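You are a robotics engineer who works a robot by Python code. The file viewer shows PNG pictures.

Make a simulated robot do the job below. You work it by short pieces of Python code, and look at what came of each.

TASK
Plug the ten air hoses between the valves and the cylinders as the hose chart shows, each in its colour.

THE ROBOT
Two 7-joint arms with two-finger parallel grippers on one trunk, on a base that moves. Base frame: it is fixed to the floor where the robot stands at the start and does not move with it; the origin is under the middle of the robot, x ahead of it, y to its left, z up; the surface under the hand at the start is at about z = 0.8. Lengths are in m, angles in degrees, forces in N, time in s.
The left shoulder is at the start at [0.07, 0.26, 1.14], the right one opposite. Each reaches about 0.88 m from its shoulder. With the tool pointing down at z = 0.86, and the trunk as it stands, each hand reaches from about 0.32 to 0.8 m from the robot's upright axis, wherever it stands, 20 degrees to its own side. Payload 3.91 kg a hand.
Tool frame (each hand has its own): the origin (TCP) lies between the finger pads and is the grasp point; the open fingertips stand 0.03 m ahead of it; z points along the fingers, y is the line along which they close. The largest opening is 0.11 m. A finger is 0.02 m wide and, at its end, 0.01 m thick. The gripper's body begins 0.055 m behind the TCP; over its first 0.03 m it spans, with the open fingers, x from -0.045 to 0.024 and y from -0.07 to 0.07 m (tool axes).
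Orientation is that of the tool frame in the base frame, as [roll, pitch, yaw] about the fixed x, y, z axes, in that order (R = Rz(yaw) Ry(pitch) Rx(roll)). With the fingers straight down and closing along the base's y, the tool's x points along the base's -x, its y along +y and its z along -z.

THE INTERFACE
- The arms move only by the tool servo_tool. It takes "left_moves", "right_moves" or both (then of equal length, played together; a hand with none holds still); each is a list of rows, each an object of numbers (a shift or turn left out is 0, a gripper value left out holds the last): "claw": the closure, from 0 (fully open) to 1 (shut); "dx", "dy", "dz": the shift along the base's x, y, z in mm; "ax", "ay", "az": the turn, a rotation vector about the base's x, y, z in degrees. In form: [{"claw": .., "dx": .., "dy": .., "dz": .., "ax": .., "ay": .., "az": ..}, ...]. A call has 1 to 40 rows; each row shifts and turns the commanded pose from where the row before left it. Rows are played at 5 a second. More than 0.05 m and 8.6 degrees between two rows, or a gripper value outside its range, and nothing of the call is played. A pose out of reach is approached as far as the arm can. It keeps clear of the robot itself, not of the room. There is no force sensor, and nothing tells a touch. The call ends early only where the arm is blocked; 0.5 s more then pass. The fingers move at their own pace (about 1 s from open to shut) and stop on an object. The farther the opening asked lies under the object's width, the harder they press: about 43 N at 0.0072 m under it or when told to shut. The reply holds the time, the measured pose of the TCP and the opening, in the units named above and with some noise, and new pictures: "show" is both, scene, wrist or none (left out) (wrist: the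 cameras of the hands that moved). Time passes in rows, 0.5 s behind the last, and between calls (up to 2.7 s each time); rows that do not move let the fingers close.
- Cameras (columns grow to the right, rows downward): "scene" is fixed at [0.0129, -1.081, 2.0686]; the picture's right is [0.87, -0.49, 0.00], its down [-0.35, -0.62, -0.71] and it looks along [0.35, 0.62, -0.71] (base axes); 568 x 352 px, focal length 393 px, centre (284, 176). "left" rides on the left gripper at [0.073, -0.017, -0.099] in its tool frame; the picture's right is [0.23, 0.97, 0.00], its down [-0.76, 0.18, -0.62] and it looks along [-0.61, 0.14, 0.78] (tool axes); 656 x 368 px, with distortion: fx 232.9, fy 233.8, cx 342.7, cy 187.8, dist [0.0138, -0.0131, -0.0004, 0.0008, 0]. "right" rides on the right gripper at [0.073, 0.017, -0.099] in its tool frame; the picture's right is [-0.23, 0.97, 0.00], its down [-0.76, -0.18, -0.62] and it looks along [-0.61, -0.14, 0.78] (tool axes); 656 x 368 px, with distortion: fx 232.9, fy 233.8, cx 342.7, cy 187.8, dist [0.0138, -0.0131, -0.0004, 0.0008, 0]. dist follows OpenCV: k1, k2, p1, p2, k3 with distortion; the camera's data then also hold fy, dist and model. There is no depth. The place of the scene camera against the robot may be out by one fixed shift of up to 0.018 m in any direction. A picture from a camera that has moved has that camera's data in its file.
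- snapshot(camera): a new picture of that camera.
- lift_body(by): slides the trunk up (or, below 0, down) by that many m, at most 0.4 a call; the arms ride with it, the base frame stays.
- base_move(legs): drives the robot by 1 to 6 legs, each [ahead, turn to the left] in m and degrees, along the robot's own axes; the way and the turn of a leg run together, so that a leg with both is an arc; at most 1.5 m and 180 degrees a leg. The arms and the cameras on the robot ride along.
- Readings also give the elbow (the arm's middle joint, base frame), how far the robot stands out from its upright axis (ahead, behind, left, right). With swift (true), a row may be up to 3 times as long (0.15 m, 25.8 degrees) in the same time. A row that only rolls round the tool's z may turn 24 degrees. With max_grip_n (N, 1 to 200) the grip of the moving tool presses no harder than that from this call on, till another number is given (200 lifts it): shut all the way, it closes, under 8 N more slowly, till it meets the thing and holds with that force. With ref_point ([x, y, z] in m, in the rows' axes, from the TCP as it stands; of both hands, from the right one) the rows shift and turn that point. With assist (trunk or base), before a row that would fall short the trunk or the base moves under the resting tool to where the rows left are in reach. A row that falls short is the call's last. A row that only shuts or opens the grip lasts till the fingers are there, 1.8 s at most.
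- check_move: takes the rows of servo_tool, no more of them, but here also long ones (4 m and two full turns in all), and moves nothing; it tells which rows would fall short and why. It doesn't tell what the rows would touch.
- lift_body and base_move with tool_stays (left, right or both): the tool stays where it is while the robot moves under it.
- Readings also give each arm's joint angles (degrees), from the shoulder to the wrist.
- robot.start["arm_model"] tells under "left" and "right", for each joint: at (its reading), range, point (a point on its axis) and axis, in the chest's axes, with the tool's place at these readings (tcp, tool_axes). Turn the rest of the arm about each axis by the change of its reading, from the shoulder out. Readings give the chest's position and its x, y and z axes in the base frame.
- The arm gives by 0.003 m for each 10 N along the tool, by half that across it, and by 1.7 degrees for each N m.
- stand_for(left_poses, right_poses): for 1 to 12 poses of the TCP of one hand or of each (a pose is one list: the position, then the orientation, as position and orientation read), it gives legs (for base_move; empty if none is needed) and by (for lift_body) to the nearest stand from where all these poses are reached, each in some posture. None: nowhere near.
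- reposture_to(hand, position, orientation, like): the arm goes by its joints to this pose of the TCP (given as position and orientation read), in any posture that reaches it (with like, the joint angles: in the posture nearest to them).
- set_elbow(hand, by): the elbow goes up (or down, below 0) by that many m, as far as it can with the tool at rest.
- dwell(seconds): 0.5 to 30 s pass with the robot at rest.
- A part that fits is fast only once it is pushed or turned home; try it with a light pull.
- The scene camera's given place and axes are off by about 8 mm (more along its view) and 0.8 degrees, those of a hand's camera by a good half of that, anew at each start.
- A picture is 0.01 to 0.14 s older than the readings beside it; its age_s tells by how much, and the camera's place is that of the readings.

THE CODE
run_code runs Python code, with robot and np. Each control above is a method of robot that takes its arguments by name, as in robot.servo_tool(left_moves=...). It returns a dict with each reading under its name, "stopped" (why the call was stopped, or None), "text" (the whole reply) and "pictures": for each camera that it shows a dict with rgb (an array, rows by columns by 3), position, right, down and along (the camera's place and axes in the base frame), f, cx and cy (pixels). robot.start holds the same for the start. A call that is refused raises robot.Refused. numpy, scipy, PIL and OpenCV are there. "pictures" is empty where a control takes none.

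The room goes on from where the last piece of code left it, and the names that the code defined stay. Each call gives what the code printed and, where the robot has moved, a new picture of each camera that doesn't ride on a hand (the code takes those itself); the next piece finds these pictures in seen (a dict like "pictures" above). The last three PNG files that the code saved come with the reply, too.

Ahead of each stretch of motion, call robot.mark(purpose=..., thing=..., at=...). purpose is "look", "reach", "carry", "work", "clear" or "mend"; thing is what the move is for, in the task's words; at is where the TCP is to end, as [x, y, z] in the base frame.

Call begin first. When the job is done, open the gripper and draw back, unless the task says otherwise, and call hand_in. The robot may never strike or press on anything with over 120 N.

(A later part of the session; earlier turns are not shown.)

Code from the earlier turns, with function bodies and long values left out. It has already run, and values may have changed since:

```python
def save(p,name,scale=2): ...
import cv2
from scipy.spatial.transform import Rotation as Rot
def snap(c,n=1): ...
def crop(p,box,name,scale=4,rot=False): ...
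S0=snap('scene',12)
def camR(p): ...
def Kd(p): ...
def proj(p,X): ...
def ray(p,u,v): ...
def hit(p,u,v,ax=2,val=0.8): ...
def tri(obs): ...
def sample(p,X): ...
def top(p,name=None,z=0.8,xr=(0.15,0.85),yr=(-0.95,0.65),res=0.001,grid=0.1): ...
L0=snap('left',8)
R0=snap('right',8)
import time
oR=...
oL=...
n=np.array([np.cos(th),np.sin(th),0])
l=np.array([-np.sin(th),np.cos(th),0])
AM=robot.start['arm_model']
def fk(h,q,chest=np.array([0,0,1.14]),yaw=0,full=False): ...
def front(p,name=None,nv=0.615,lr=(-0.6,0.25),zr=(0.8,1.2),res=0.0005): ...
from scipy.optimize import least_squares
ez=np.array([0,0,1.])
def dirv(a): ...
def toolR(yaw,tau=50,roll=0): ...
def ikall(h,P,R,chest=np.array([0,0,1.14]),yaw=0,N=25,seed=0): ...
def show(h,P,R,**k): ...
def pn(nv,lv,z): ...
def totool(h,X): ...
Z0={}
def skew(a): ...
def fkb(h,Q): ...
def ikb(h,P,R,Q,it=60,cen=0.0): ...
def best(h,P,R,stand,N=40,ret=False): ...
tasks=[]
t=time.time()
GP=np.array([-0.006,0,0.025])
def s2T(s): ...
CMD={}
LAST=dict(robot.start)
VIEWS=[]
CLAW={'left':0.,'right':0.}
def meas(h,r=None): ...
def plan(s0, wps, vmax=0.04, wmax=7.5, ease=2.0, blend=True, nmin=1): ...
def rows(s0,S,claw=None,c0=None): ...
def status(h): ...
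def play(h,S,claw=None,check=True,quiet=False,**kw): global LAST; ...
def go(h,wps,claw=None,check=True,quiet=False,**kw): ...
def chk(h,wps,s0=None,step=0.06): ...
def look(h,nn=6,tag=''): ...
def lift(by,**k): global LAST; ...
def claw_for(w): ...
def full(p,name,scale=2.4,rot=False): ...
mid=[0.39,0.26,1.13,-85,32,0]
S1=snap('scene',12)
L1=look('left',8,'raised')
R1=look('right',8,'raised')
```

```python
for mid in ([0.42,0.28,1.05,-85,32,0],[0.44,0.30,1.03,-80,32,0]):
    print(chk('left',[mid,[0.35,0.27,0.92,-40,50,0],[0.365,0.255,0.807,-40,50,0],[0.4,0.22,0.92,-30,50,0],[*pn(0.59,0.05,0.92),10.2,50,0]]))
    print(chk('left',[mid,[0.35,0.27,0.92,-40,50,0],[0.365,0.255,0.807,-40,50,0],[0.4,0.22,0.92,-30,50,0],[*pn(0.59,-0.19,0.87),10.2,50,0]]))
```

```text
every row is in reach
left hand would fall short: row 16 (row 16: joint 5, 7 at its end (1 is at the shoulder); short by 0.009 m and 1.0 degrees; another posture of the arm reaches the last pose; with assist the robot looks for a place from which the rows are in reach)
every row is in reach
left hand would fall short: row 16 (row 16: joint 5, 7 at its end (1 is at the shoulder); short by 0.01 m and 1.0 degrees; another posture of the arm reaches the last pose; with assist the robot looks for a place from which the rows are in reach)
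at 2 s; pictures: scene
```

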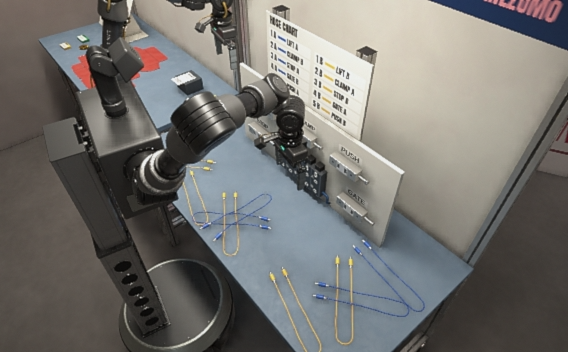

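```python
go('left',[[0.42,0.28,1.05,-85,32,0]],claw=claw_for(0.07))
L2=look('left',8,'mid');S2=snap('scene',8)
full(L2,'a.png');top(L2,'b.png',xr=(0.05,0.75),yr=(-0.4,0.65),res=0.0008)
```

```text
left t 6.0 err mm [ 0.1 -0.5 -1. ] deg [ 0.18  0.19 -0.01] open 0.0702 q [ 118   65 -122  127  -48   18 -110] elb [0.24 0.6  1.35] chest [0.0001, 0.0002, 1.2769] stop None
at 6 s; pictures: scene, a.png, b.png
```

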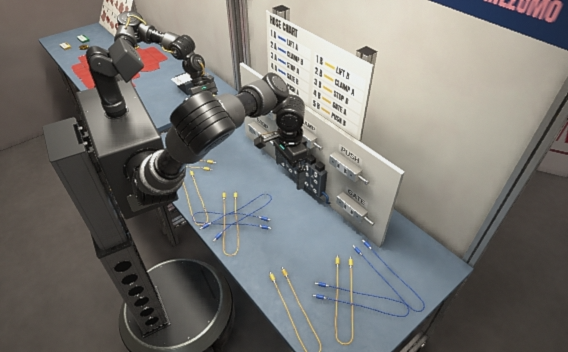

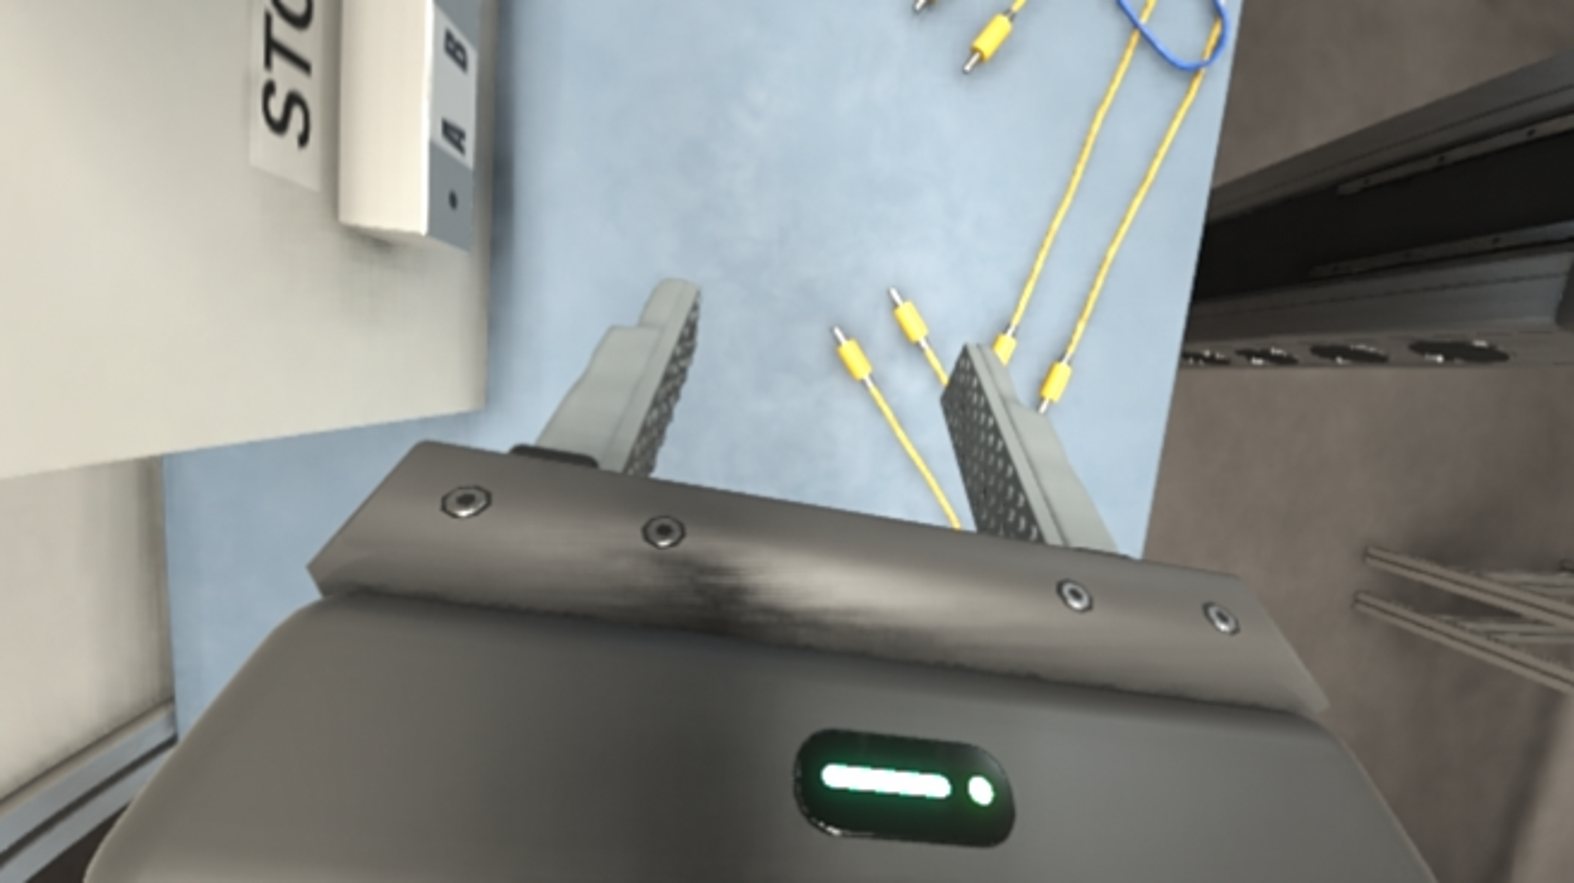

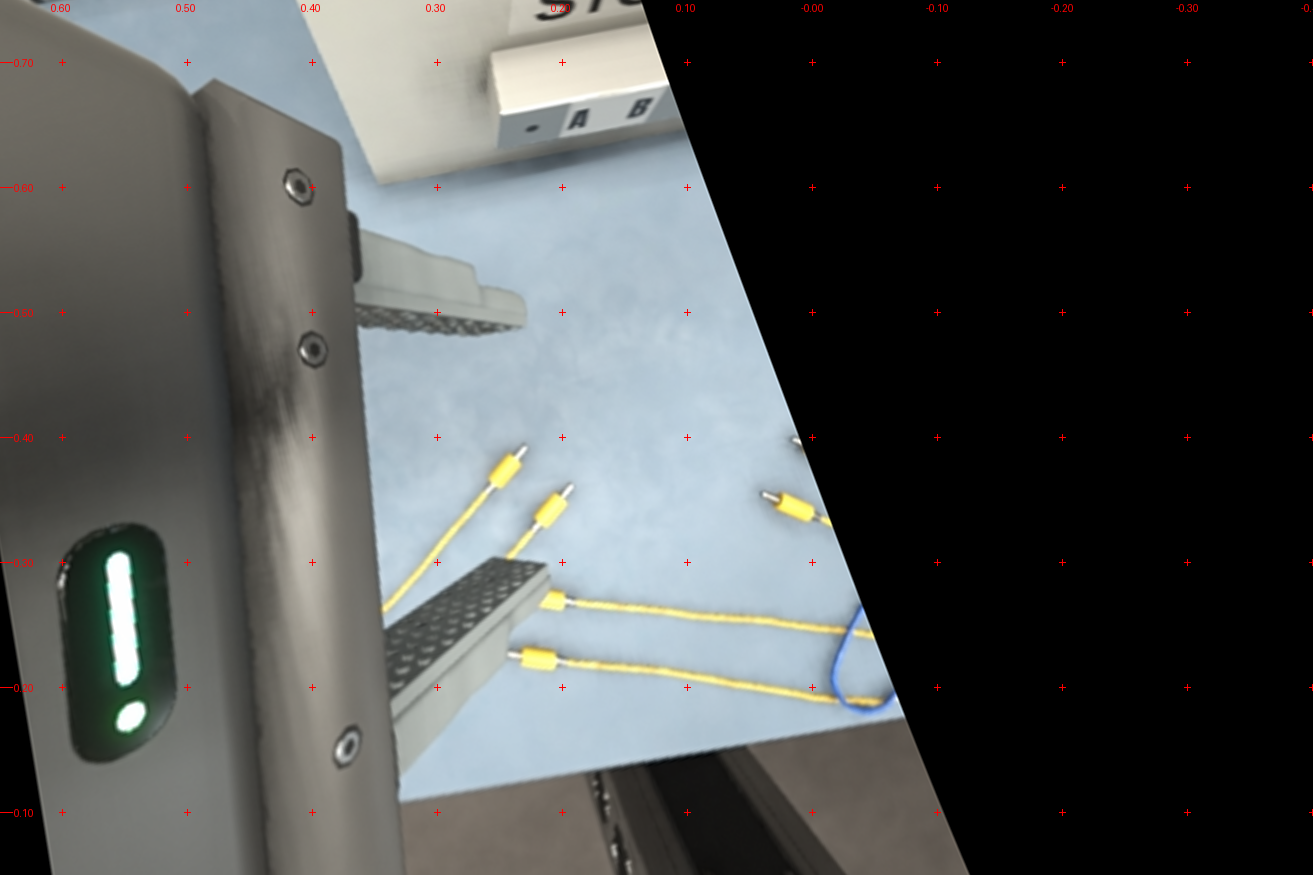

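```python
full(S2,'a.png',3)
crop(S0,(120,90,260,200),'b.png',9)
full(R1,'c.png',2.4,True)
```

```text
at 6 s; pictures: a.png, b.png, c.png
```

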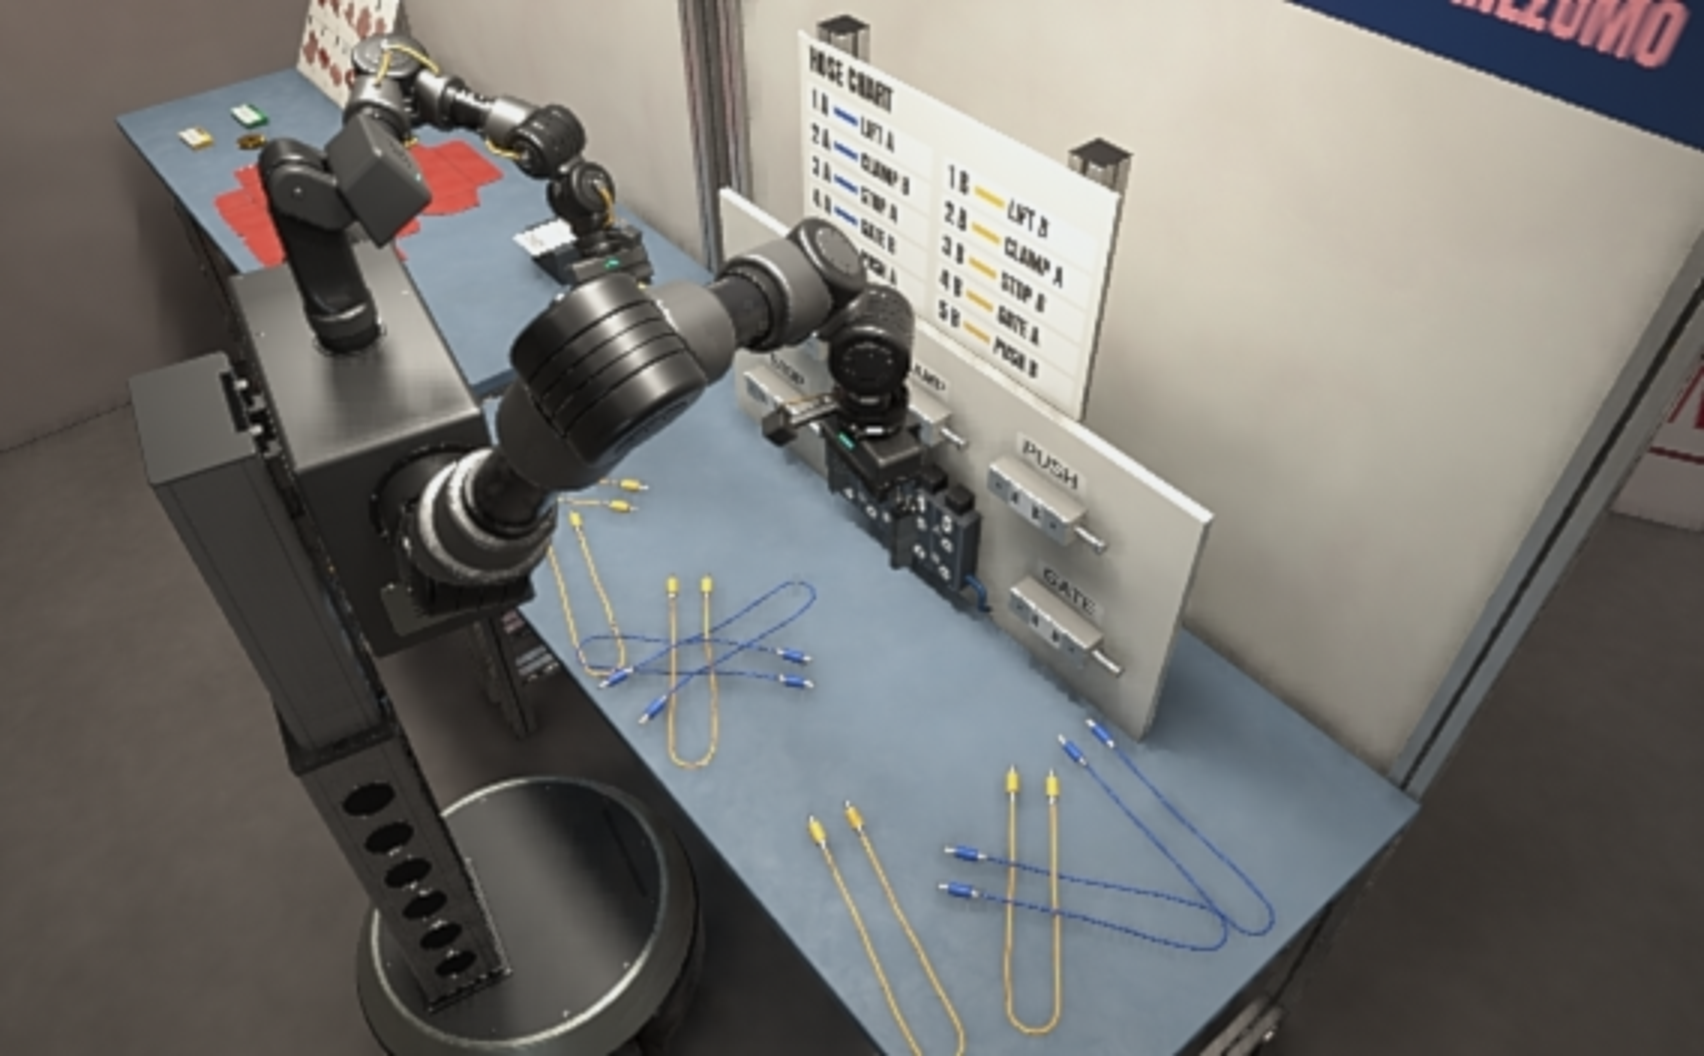

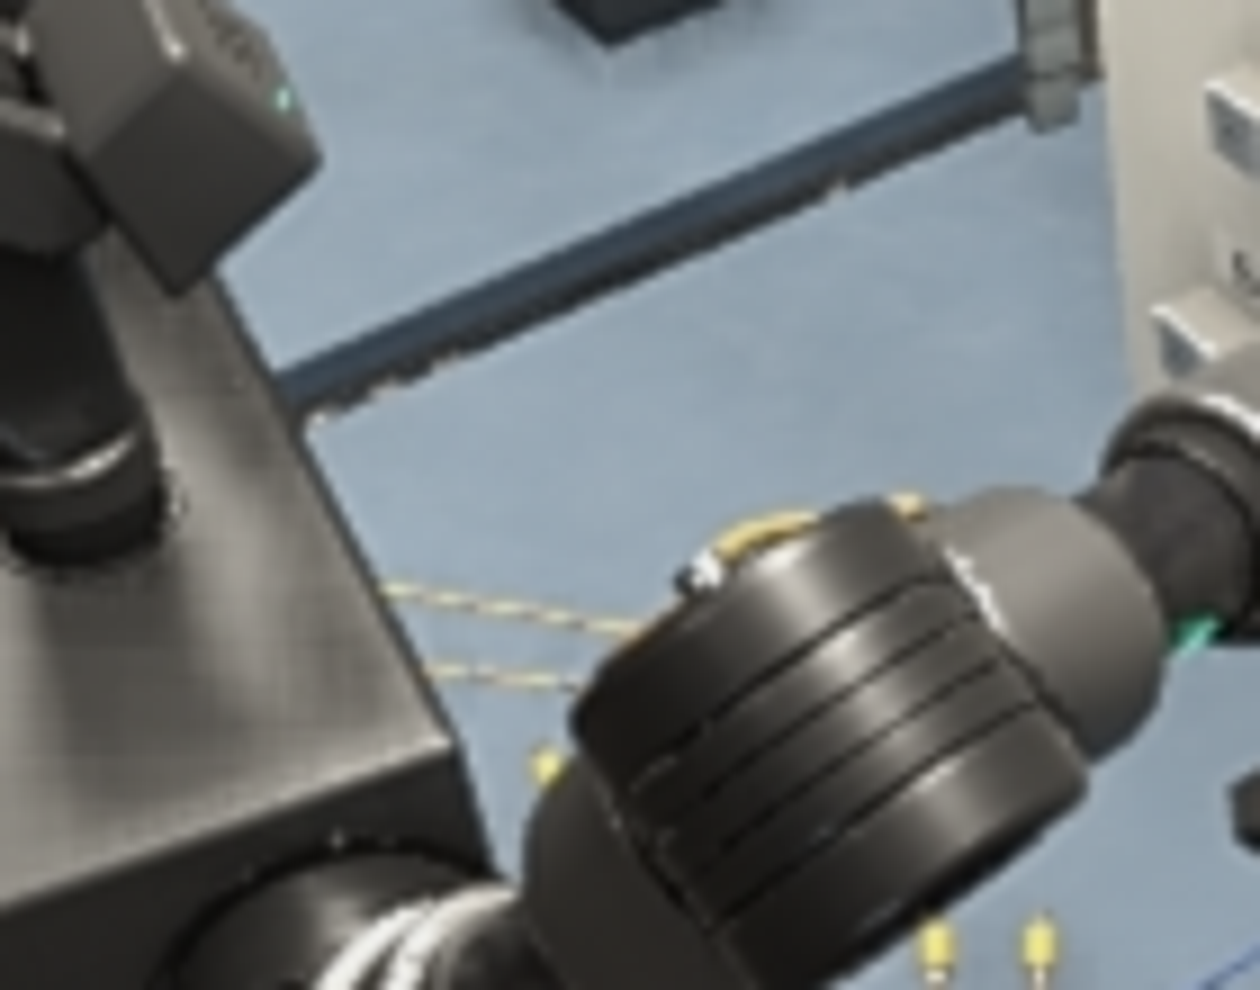

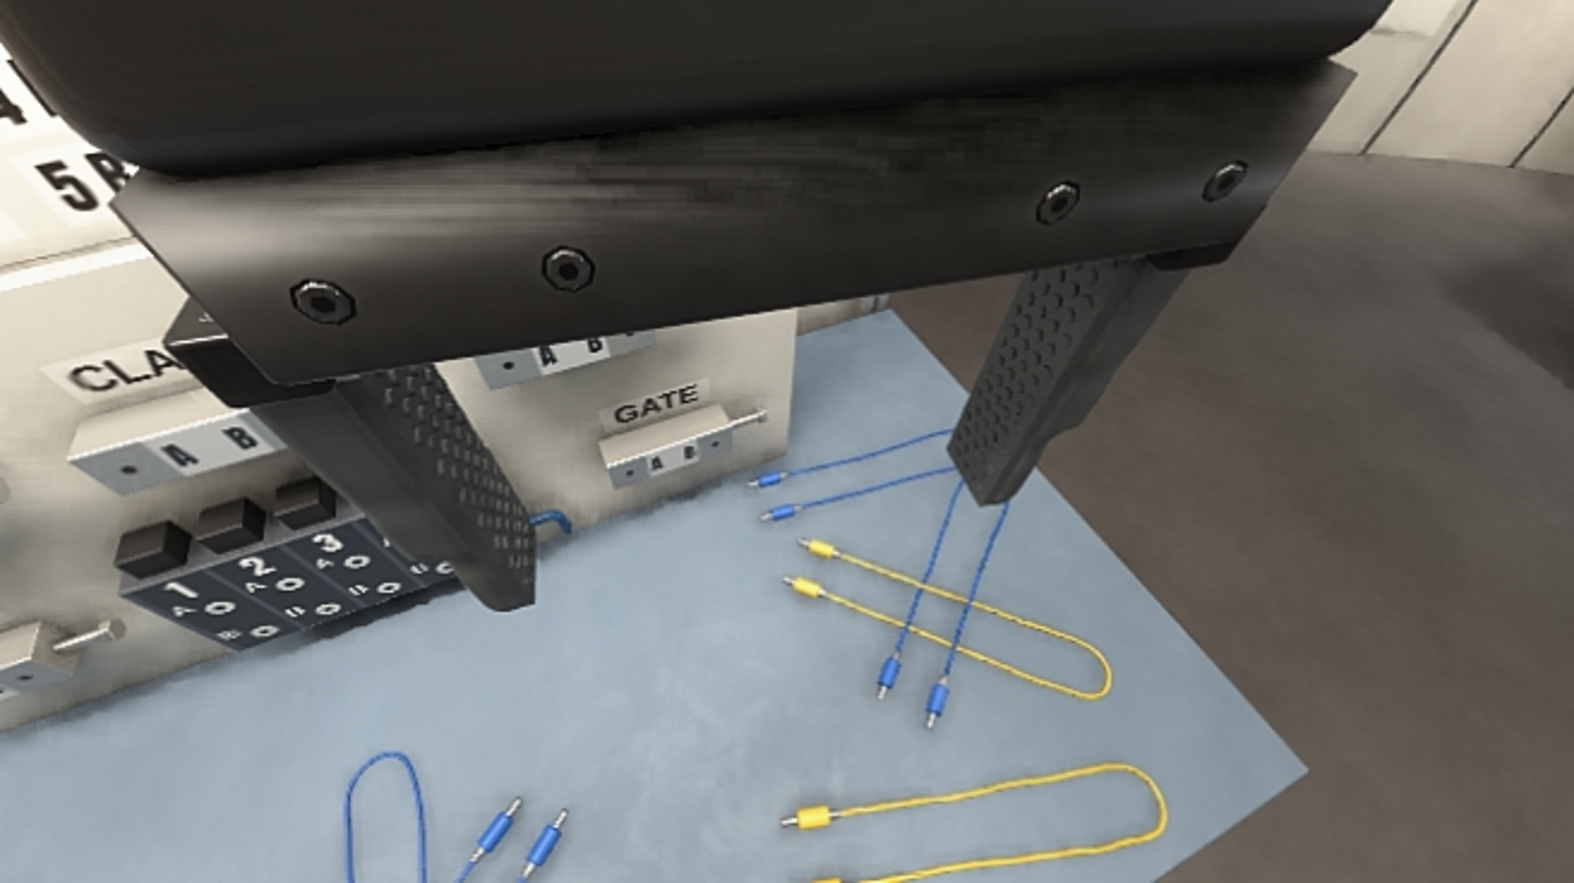

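```python
go('left',[[0.355,0.268,0.885,-40,50,0]],claw=claw_for(0.036))
L3=look('left',10,'hover Y5a')
full(L3,'a.png');crop(L3,(250,20,430,200),'b.png',7)
crop(L0,(190,90,500,250),'c.png',5)
```

```text
left t 8.3 err mm [-0.1 -0.3 -1.2] deg [ 0.11  0.04 -0.02] open 0.036 q [  56   75 -123  136   24  -29 -132] elb [0.16 0.62 1.2 ] chest [0.001, -0.0009, 1.2805] stop None
at 8 s; pictures: scene, a.png, b.png, c.png
```

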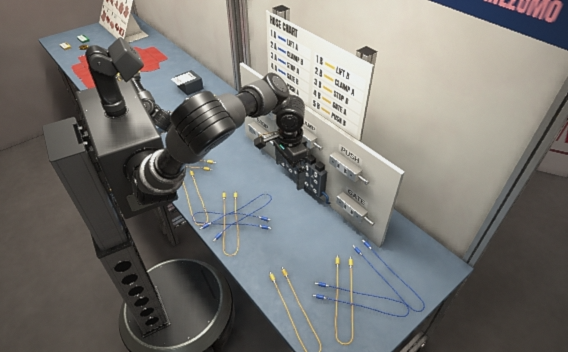

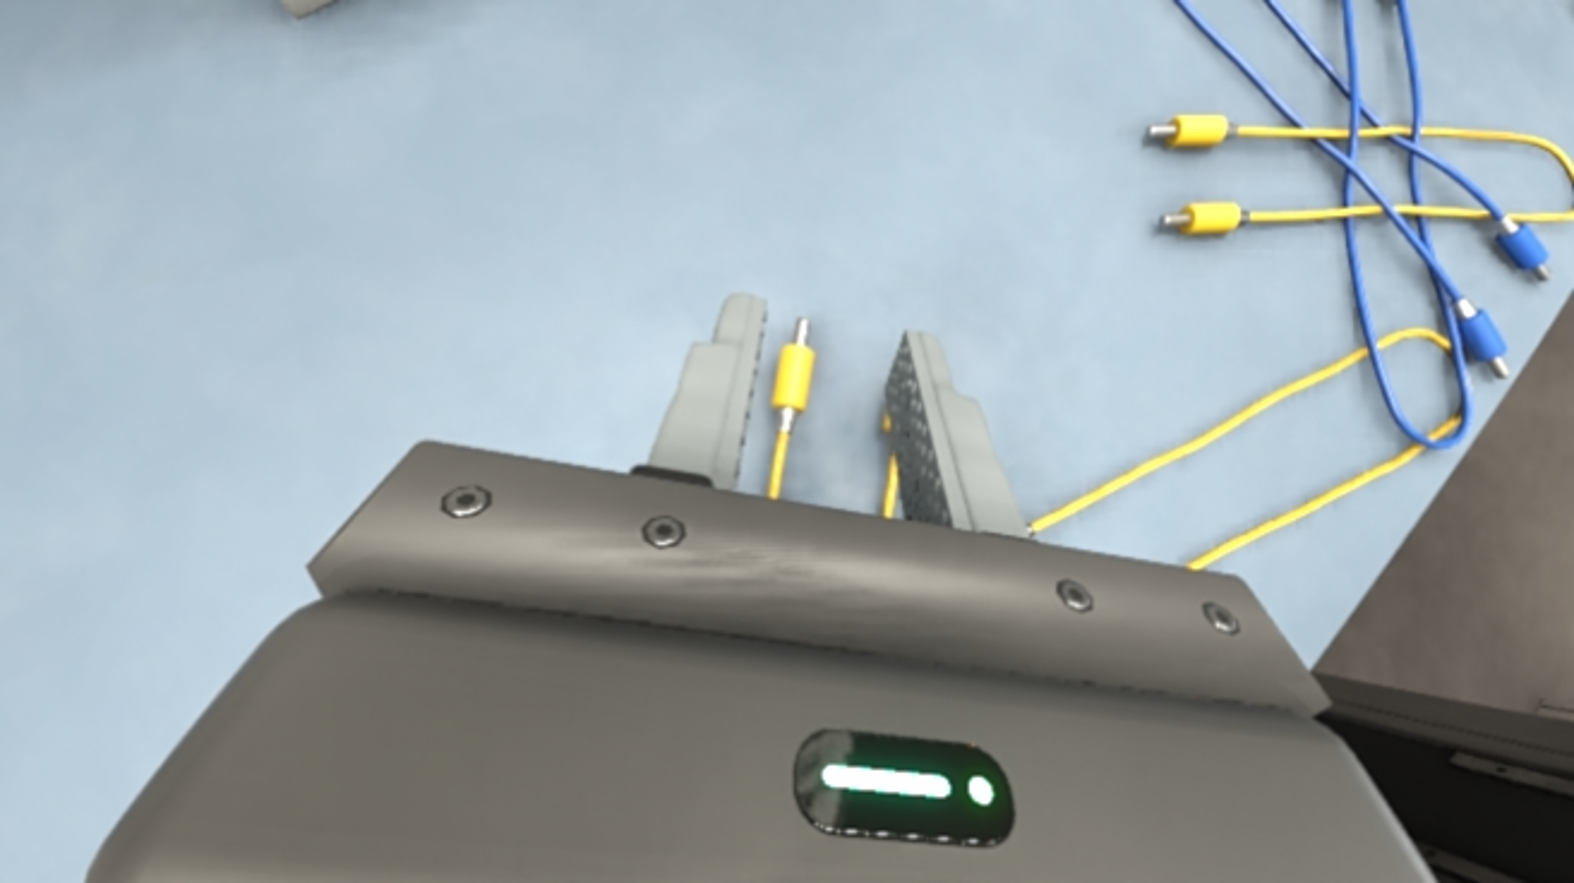

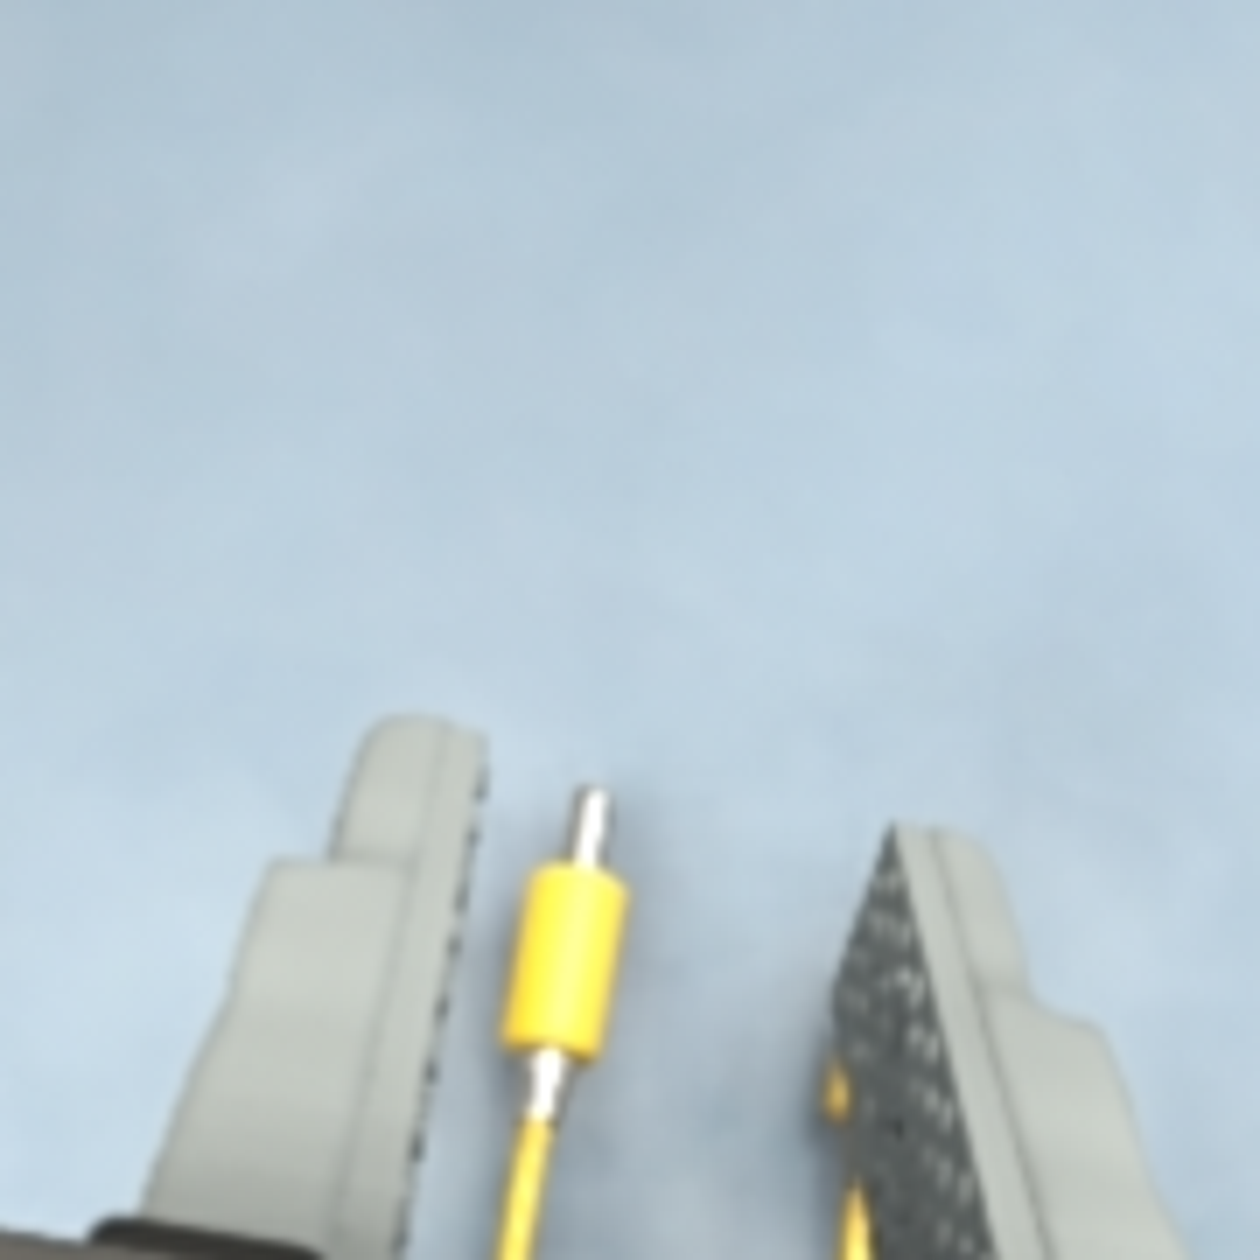

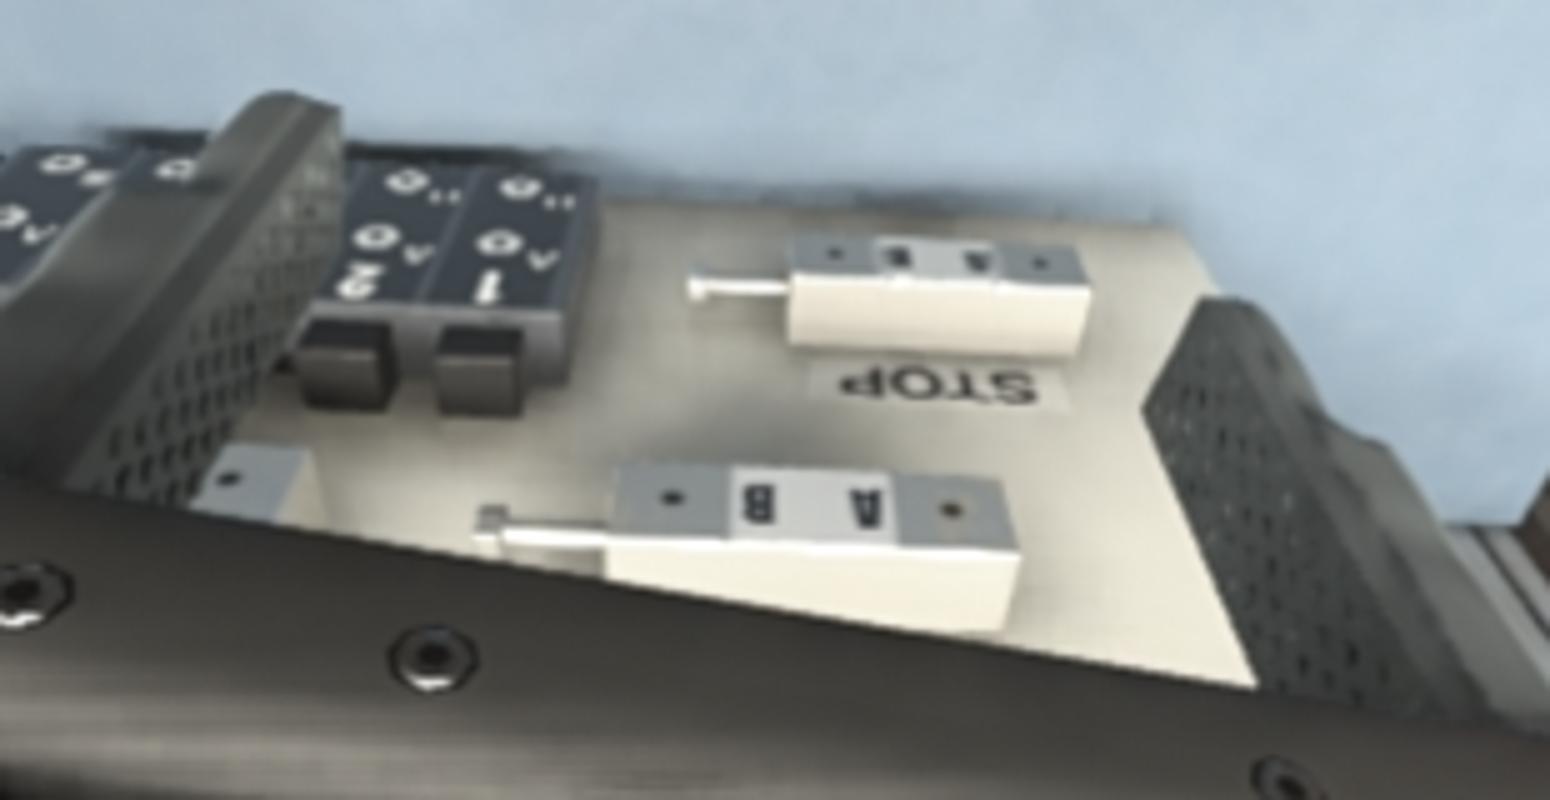

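```python
from scipy.special import ndtr
from scipy.spatial import ConvexHull
from scipy import ndimage as ndi
MOUNT0={}
for h,p in(('left',L0),('right',R0)):
    P,R=p['T'];Rc=R.T@camR(p).T;u,s_,vt=np.linalg.svd(Rc);MOUNT0[h]=(R.T@(p['position']-P),u@vt);print(h,MOUNT0[h][0])
MOUNT={h:MOUNT0[h] for h in MOUNT0}
def setcam(p,T=None):
    P,R=T if T is not None else p.get('Tb',p['T']);t,Rc=MOUNT[p['h']];M=R@Rc
    p['position']=P+R@t;p['right'],p['down'],p['along']=M[:,0],M[:,1],M[:,2];return p
SR,SL=0.0068,0.026
def colness(rgb,col):
    r,g,b=rgb[...,0],rgb[...,1],rgb[...,2]
    return (r+g)/2-b if col=='y' else b-r
def cylpts(C,d,r,ln,N=24):
    a=np.cross(d,[0.1,0.2,1.]);a/=np.linalg.norm(a);b=np.cross(d,a);t=np.linspace(0,2*np.pi,N,endpoint=False)
    ring=r*(np.cos(t)[:,None]*a+np.sin(t)[:,None]*b)
    return np.r_[C+d*ln/2+ring,C-d*ln/2+ring]
def sdist(uv,pix):
    eq=ConvexHull(uv).equations;return (pix@eq[:,:2].T+eq[:,2]).max(1)
def fit_sleeve(p,C0,yaw0,col,free_size=False,dbg=None):
    cn=colness(p['rgb'],col);C=np.array(C0,float);yaw=yaw0;r,ln=SR,SL
    H,W=cn.shape;V,U=np.mgrid[0:H,0:W]
    # snap to the blob
    uv=proj(p,C);rad=np.linalg.norm(proj(p,C+dirv(yaw+90)*SR)-uv)
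    sm=ndi.gaussian_filter(cn,max(1,rad*0.9));near=np.hypot(U-uv[0],V-uv[1])<max(5,rad*3)
    i=np.argmax(np.where(near,sm,-1e9));C=hit(p,U.flat[i],V.flat[i],2,C[2])
    for mg in (5,3.5,3.5):
        uv=proj(p,cylpts(C,dirv(yaw),r,ln));lo=uv.min(0)-8;hi=uv.max(0)+8
        m=(U>=lo[0])&(U<=hi[0])&(V>=lo[1])&(V<=hi[1]);pix=np.c_[U[m],V[m]].astype(float);c=cn[m];sd=sdist(uv,pix)
        k=sd<mg;fg=np.percentile(c[sd<-0.8],60);bg=np.median(c[(sd>2)&(sd<mg+1)]);pix=pix[k];mm=np.clip((c[k]-bg)/(fg-bg),0,1)
        def f(x):
            uv=proj(p,cylpts(np.array([x[0]/1e3,x[1]/1e3,C[2]]),dirv(x[2]),x[3]/1e3,x[4]/1e3))
            return np.r_[ndtr(-sdist(uv,pix)/0.9)-mm,(x[3]-SR*1e3)*0.3,(x[4]-SL*1e3)*0.3]
        s=least_squares(f,[C[0]*1e3,C[1]*1e3,yaw,r*1e3,ln*1e3],loss='soft_l1',f_scale=0.2,diff_step=None,x_scale=1.0)
        C=np.array([s.x[0]/1e3,s.x[1]/1e3,C[2]]);yaw=s.x[2];r,ln=s.x[3]/1e3,s.x[4]/1e3
    return dict(C=C,yaw=yaw,r=r,ln=ln,uv=proj(p,C),rms=np.sqrt(np.mean(s.fun**2)))
def port_uv(p,X,ring,search=0.004):
    res=0.00025;half=0.012+search;g=np.arange(-half,half+1e-9,res);A,B=np.meshgrid(g,g)
    im=sample(p,X+A[...,None]*l+B[...,None]*ez).mean(2).astype(np.float32)
    g2=np.arange(-0.012,0.012+1e-9,res);A2,B2=np.meshgrid(g2,g2);rr=np.hypot(A2,B2)
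    if ring: t=ndi.gaussian_filter(((rr<0.0093)&(rr>0.0034)).astype(np.float32),3)
    else: t=ndi.gaussian_filter(1-(rr<0.0034).astype(np.float32),3)
    mask=(rr<(0.0118 if ring else 0.008)).astype(np.float32)
    c=cv2.matchTemplate(im,t,cv2.TM_CCOEFF_NORMED,mask=mask);c=np.nan_to_num(c,nan=-1,posinf=-1)
    j,i=np.unravel_index(np.argmax(c),c.shape)
    if not(0<i<c.shape[1]-1 and 0<j<c.shape[0]-1): return None,0,None
    di=(c[j,i-1]-c[j,i+1])/(2*(c[j,i-1]-2*c[j,i]+c[j,i+1]));dj=(c[j-1,i]-c[j+1,i])/(2*(c[j-1,i]-2*c[j,i]+c[j+1,i]))
    Y=X+(-search+(i+di)*res)*l+(-search+(j+dj)*res)*ez
    return proj(p,Y),float(c[j,i]),Y
OBS=[]  # (view id, name, uv, sigma)
def addport(p,k,uv0,s=0.3,search=0.006,thr=0.6):
    r=ray(p,*uv0);X=p['position']+r*(0.615-p['position']@n)/(r@n)
    uv,sc,Y=port_uv(p,X,k[0].isdigit(),search)
    if uv is not None and sc>thr: OBS.append((p['id'],k,uv,s));print(p['id'],k,np.round(uv,1),round(sc,2),end=' | ')
    else: print(p['id'],k,'REJ',round(sc,2),end=' | ')
for k,uv in oL.items():
    if k!='4B': addport(L0,k,uv)
for k,uv in oR.items(): addport(R0,k,uv)
rot=lambda x,y,s=2.4:(656-x/s-.5,368-y/s-.5)
for k,xy in {'LIFTA':(682,526),'LIFTB':(786,532),'CLAMPA':(950,539),'1A':(856,611),'1B':(849,629),'2A':(904,613),'2B':(894,631),'3B':(939,634),'4B':(984,637),'5B':(1030,639),'PUSHA':(1228,554),'PUSHB':(1330,560)}.items(): addport(L1,k,rot(*xy),0.4)
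for k,xy in {'CLAMPA':(129,469),'1A':(219,607),'1B':(263,631),'2A':(290,584),'2B':(328,609),'3A':(357,562),'3B':(388,587),'PUSHA':(509,365),'GATEA':(630,472),'GATEB':(715,443),'STOPB':(25,677)}.items(): addport(R1,k,rot(*xy),0.3)
addport(L2,'STOPA',(453/2.4-.5,200/2.4-.5))
print()
PL={'Y5a':((0.368,0.252),-40),'Y5b':((0.337,0.213),-40),'Y3a':((0.385,0.005),66),'Y3b':((0.343,0.022),66),'Y4b':((0.222,0.225),85),'Y2a':((0.617,-0.512),52),'Y2b':((0.577,-0.482),52),'B2a':((0.718,-0.476),92),'B2b':((0.67,-0.48),92),'B1a':((0.475,-0.537),140),'B1b':((0.44,-0.572),140),'Y1a':((0.382,-0.43),85),'B3a':((0.432,-0.168),-45),'B3b':((0.414,-0.208),-42),'B4a':((0.21,-0.088),185),'B4b':((0.235,-0.158),205)}
def addplug(p,k,s=0.3):
    (x,y),yaw=PL[k];f=fit_sleeve(p,[x,y,0.807],yaw,k[0].lower())
    print(p['id'],k,f['C'],round(f['yaw'],1),np.round([f['r']*1e3,f['ln']*1e3],1),np.round(f['uv'],1),round(f['rms'],2));OBS.append((p['id'],k,f['uv'],s))
for p,ks in((L0,['Y5a','Y2a','Y2b','B2a','B2b']),(L1,['Y5a','Y2a','Y2b','B2a','B2b']),(L2,['Y5a','Y5b','Y3b','Y4b']),(L3,['Y5a','Y3a','Y3b','B4a','B4b']),(R0,['Y2a','Y2b','B2a','B2b','B1a','B1b','Y1a','B3a','B3b']),(R1,['Y2a','Y2b','B2a','B2b','B1a','B1b','Y1a','B3a','B3b'])):
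    for k in ks: addplug(p,k)
```

```text
left [ 0.0741 -0.0163 -0.098 ]
right [ 0.071   0.0184 -0.0985]
0 1A [289.5 138.1] 0.85 | 0 2A [264.9 136.8] 0.85 | 0 1B [293.6 127.1] 0.76 | 0 2B [271.  125.8] 0.79 | 0 5A [190.1 133. ] 0.83 | 0 5B [202.3 122.1] 0.84 | 0 LIFTA [379.8 191.5] 0.97 | 0 LIFTB [324.  189.1] 0.97 | 0 STOPA [397.5 142.2] 0.86 | 0 STOPB [356.6 140.2] 0.87 | 0 CLAMPA [235.5 185.3] 0.94 | 0 PUSHA [ 86.6 178.8] 0.94 | 0 PUSHB [ 31.8 176.4] 0.94 | 0 GATEA [125.1 128.5] 0.81 | 0 GATEB [ 82.6 126.8] 0.81 | 1 1A [628.1 150.5] 0.97 | 1 2A [589.9 161.7] 0.97 | 1 3A [552.9 172.5] 0.97 | 1 1B [598.8 133.9] 0.96 | 1 2B [564.5 144.6] 0.97 | 1 3B [531.7 154.8] 0.97 | 1 CLAMPB [611.1 269.4] 1.0 | 1 GATEA [405.  212.5] 0.99 | 1 GATEB [360.6 225.2] 0.98 | 2 LIFTA [371.6 147.9] 0.88 | 2 LIFTB [328.2 145.8] 0.89 | 2 CLAMPA [259.6 142.4] 0.85 | 2 1A [298.9 112.8] 0.7 | 2 1B [301.7 105.2] 0.7 | 2 2A [278.7 111.7] 0.66 | 2 2B [282.9 104.2] 0.74 | 2 3B [263.9 103.1] 0.77 | 2 4B [244.9 102. ] 0.8 | 2 5B [225.8 101. ] 0.77 | 2 PUSHA [144.  136.6] 0.85 | 2 PUSHB [ 99.1 134.6] 0.83 | 3 CLAMPA [601.6 171.6] 0.98 | 3 1A [563.8 114.2] 0.95 | 3 1B [545.2 104.4] 0.95 | 3 2A [534.6 124. ] 0.96 | 3 2B [518.7 113.6] 0.95 | 3 3A [506.7 133.4] 0.95 | 3 3B [493.4 122.5] 0.94 | 3 PUSHA [443.5 215.1] 0.99 | 3 GATEA [392.9 170.3] 0.94 | 3 GATEB [357.4 182.3] 0.95 | 3 STOPB [644.9  85. ] 0.96 | 4 STOPA [188.4  83. ] 0.99 | 
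0 Y5a [0.3652 0.2532 0.807 ] -40.7 [ 7.5 25. ] [431.5  21.1] 0.07
0 Y2a [ 0.6078 -0.5009  0.807 ] 55.5 [ 6.7 22.8] [61.9 61.1] 0.08
0 Y2b [ 0.5696 -0.4725  0.807 ] 54.1 [ 6.7 23. ] [68.1 44.6] 0.08
0 B2a [ 0.7091 -0.4687  0.807 ] 96.0 [ 6.5 16.6] [ 94.2 108.3] 0.2
0 B2b [ 0.6627 -0.4727  0.807 ] 94.6 [ 6.3 16.7] [84.7 88.7] 0.2
2 Y5a [0.3636 0.2523 0.807 ] -41.8 [ 7.8 26. ] [414.9  16.3] 0.07
2 Y2a [ 0.6059 -0.5025  0.807 ] 55.4 [ 7.  23.3] [107.8  48.6] 0.08
2 Y2b [ 0.5677 -0.4739  0.807 ] 53.7 [ 7.  23.3] [114.7  34.6] 0.08
2 B2a [ 0.7072 -0.4703  0.807 ] 98.1 [ 6.7 17.7] [132.2  90.3] 0.19
2 B2b [ 0.6607 -0.474   0.807 ] 95.7 [ 6.5 17.4] [125.7  73. ] 0.19
4 Y5a [0.3748 0.2471 0.807 ] -40.8 [ 7.4 25.9] [355.6 149.4] 0.07
4 Y5b [0.3442 0.2113 0.807 ] -40.8 [ 7.5 26.6] [378.9 133.8] 0.08
4 Y3b [0.346  0.0194 0.807 ] 66.6 [ 7.3 21.7] [412.9  15.2] 0.1
4 Y4b [0.2277 0.2209 0.807 ] 82.4 [ 7.3 25.7] [439.2 158.8] 0.08
5 Y5a [0.3791 0.2504 0.807 ] -40.7 [ 7. 23.] [330.2 157.1] 0.1
5 Y3a [ 0.3931 -0.0025  0.807 ] 66.3 [ 6.8 22.7] [498.8  54.2] 0.13
5 Y3b [0.3507 0.0231 0.807 ] 66.0 [ 6.9 21.6] [504.   90.5] 0.13
5 B4a [ 0.2221 -0.0918  0.807 ] 179.3 [ 5.7 22.1] [618.1 139.6] 0.19
5 B4b [ 0.2444 -0.1663  0.807 ] 186.2 [ 5.9 20.3] [635.9 102.9] 0.13
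1 Y2a [ 0.6158 -0.5109  0.807 ] 55.4 [ 7.3 26.5] [306.6 168.2] 0.07
1 Y2b [ 0.5768 -0.4818  0.807 ] 53.6 [ 7.4 26.4] [313.8 150.5] 0.07
1 B2a [ 0.7192 -0.477   0.807 ] 93.7 [ 6.6 22.7] [333.1 199.8] 0.08
1 B2b [ 0.6715 -0.4809  0.807 ] 94.2 [ 6.6 22.6] [326.4 185.2] 0.08
1 B1a [ 0.4763 -0.5358  0.807 ] 137.4 [ 6.6 20.9] [270.  109.9] 0.1
1 B1b [ 0.4436 -0.5711  0.807 ] 137.8 [ 6.5 21.1] [244.2  96.7] 0.1
1 Y1a [ 0.382  -0.4293  0.807 ] 84.1 [ 7.1 25.8] [308.3  35.7] 0.07
1 B3a [ 0.4329 -0.1681  0.807 ] -46.6 [ 6.8 24.1] [481.4  28.2] 0.05
1 B3b [ 0.4147 -0.2077  0.807 ] -41.8 [ 6.8 24.7] [455.3  21.1] 0.04
3 Y2a [ 0.6126 -0.5131  0.807 ] 55.4 [ 7.3 26.3] [312.9 138.6] 0.07
3 Y2b [ 0.5736 -0.4837  0.807 ] 53.2 [ 7.6 26.5] [319.2 122.6] 0.08
3 B2a [ 0.7161 -0.4791  0.807 ] 94.4 [ 6.8 23.6] [334.7 167.6] 0.07
3 B2b [ 0.6686 -0.483   0.807 ] 94.0 [ 6.8 23.4] [329.2 154.1] 0.07
3 B1a [ 0.4728 -0.5371  0.807 ] 137.7 [ 6.6 21.8] [284.7  87.2] 0.09
3 B1b [ 0.44   -0.5724  0.807 ] 137.5 [ 6.6 22. ] [264.7  76.1] 0.09
3 Y1a [ 0.379  -0.4307  0.807 ] 84.3 [ 7.3 26.3] [316.5  26.8] 0.06
3 B3a [ 0.4302 -0.1701  0.807 ] -45.9 [ 6.9 24.1] [449.1  20.9] 0.04
3 B3b [ 0.4119 -0.2096  0.807 ] -40.9 [ 6.9 24.7] [428.7  15.4] 0.04
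at 8 s; pictures: none, as the robot has not moved
```

```python
for p in VIEWS:
    if 'given' not in p: p['given']=(p['position'].copy(),camR(p).T.copy())
    P,R=p['T'];Pc,Rc=p['Tc'];g,G=p['given']
    print(p['id'],p['h'],'vs meas',R.T@(g-P)*1e3,'vs cmd',Rc.T@(g-Pc)*1e3,'rot meas',Rot.from_matrix(R.T@G@MOUNT0[p['h']][1].T).as_rotvec(degrees=True).round(2),'cmd',Rot.from_matrix(Rc.T@G@MOUNT0[p['h']][1].T).as_rotvec(degrees=True).round(2))
crop(L2,(260,100,420,200),'a.png',9);crop(L3,(290,110,400,200),'b.png',12)
```

```text
0 left vs meas [ 74.0713 -16.2711 -98.0426] vs cmd [ 73.7 -17.2 -98.8] rot meas [-0. -0. -0.] cmd [ 0.1  0.1 -0. ]
1 right vs meas [ 71.   18.4 -98.5] vs cmd [ 71.2  17.5 -98.5] rot meas [0. 0. 0.] cmd [ 0. -0.  0.]
2 left vs meas [ 73.4409 -15.9702 -97.5165] vs cmd [ 72.1 -17.5 -96.3] rot meas [0.02 0.04 0.02] cmd [0.12 0.24 0.02]
3 right vs meas [ 72.8  16.6 -99.7] vs cmd [ 73.   15.8 -98.9] rot meas [ 0.05 -0.    0.11] cmd [ 0.05 -0.    0.11]
4 left vs meas [ 72.3814 -17.4796 -98.7308] vs cmd [ 72.6341 -17.9054 -97.3165] rot meas [0.04 0.32 0.09] cmd [-0.11  0.12  0.01]
5 left vs meas [ 72.9191 -17.437  -99.5198] vs cmd [ 72.3145 -17.0067 -98.5363] rot meas [0.03 0.11 0.01] cmd [0.06 0.01 0.07]
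at 8 s; pictures: a.png, b.png
```

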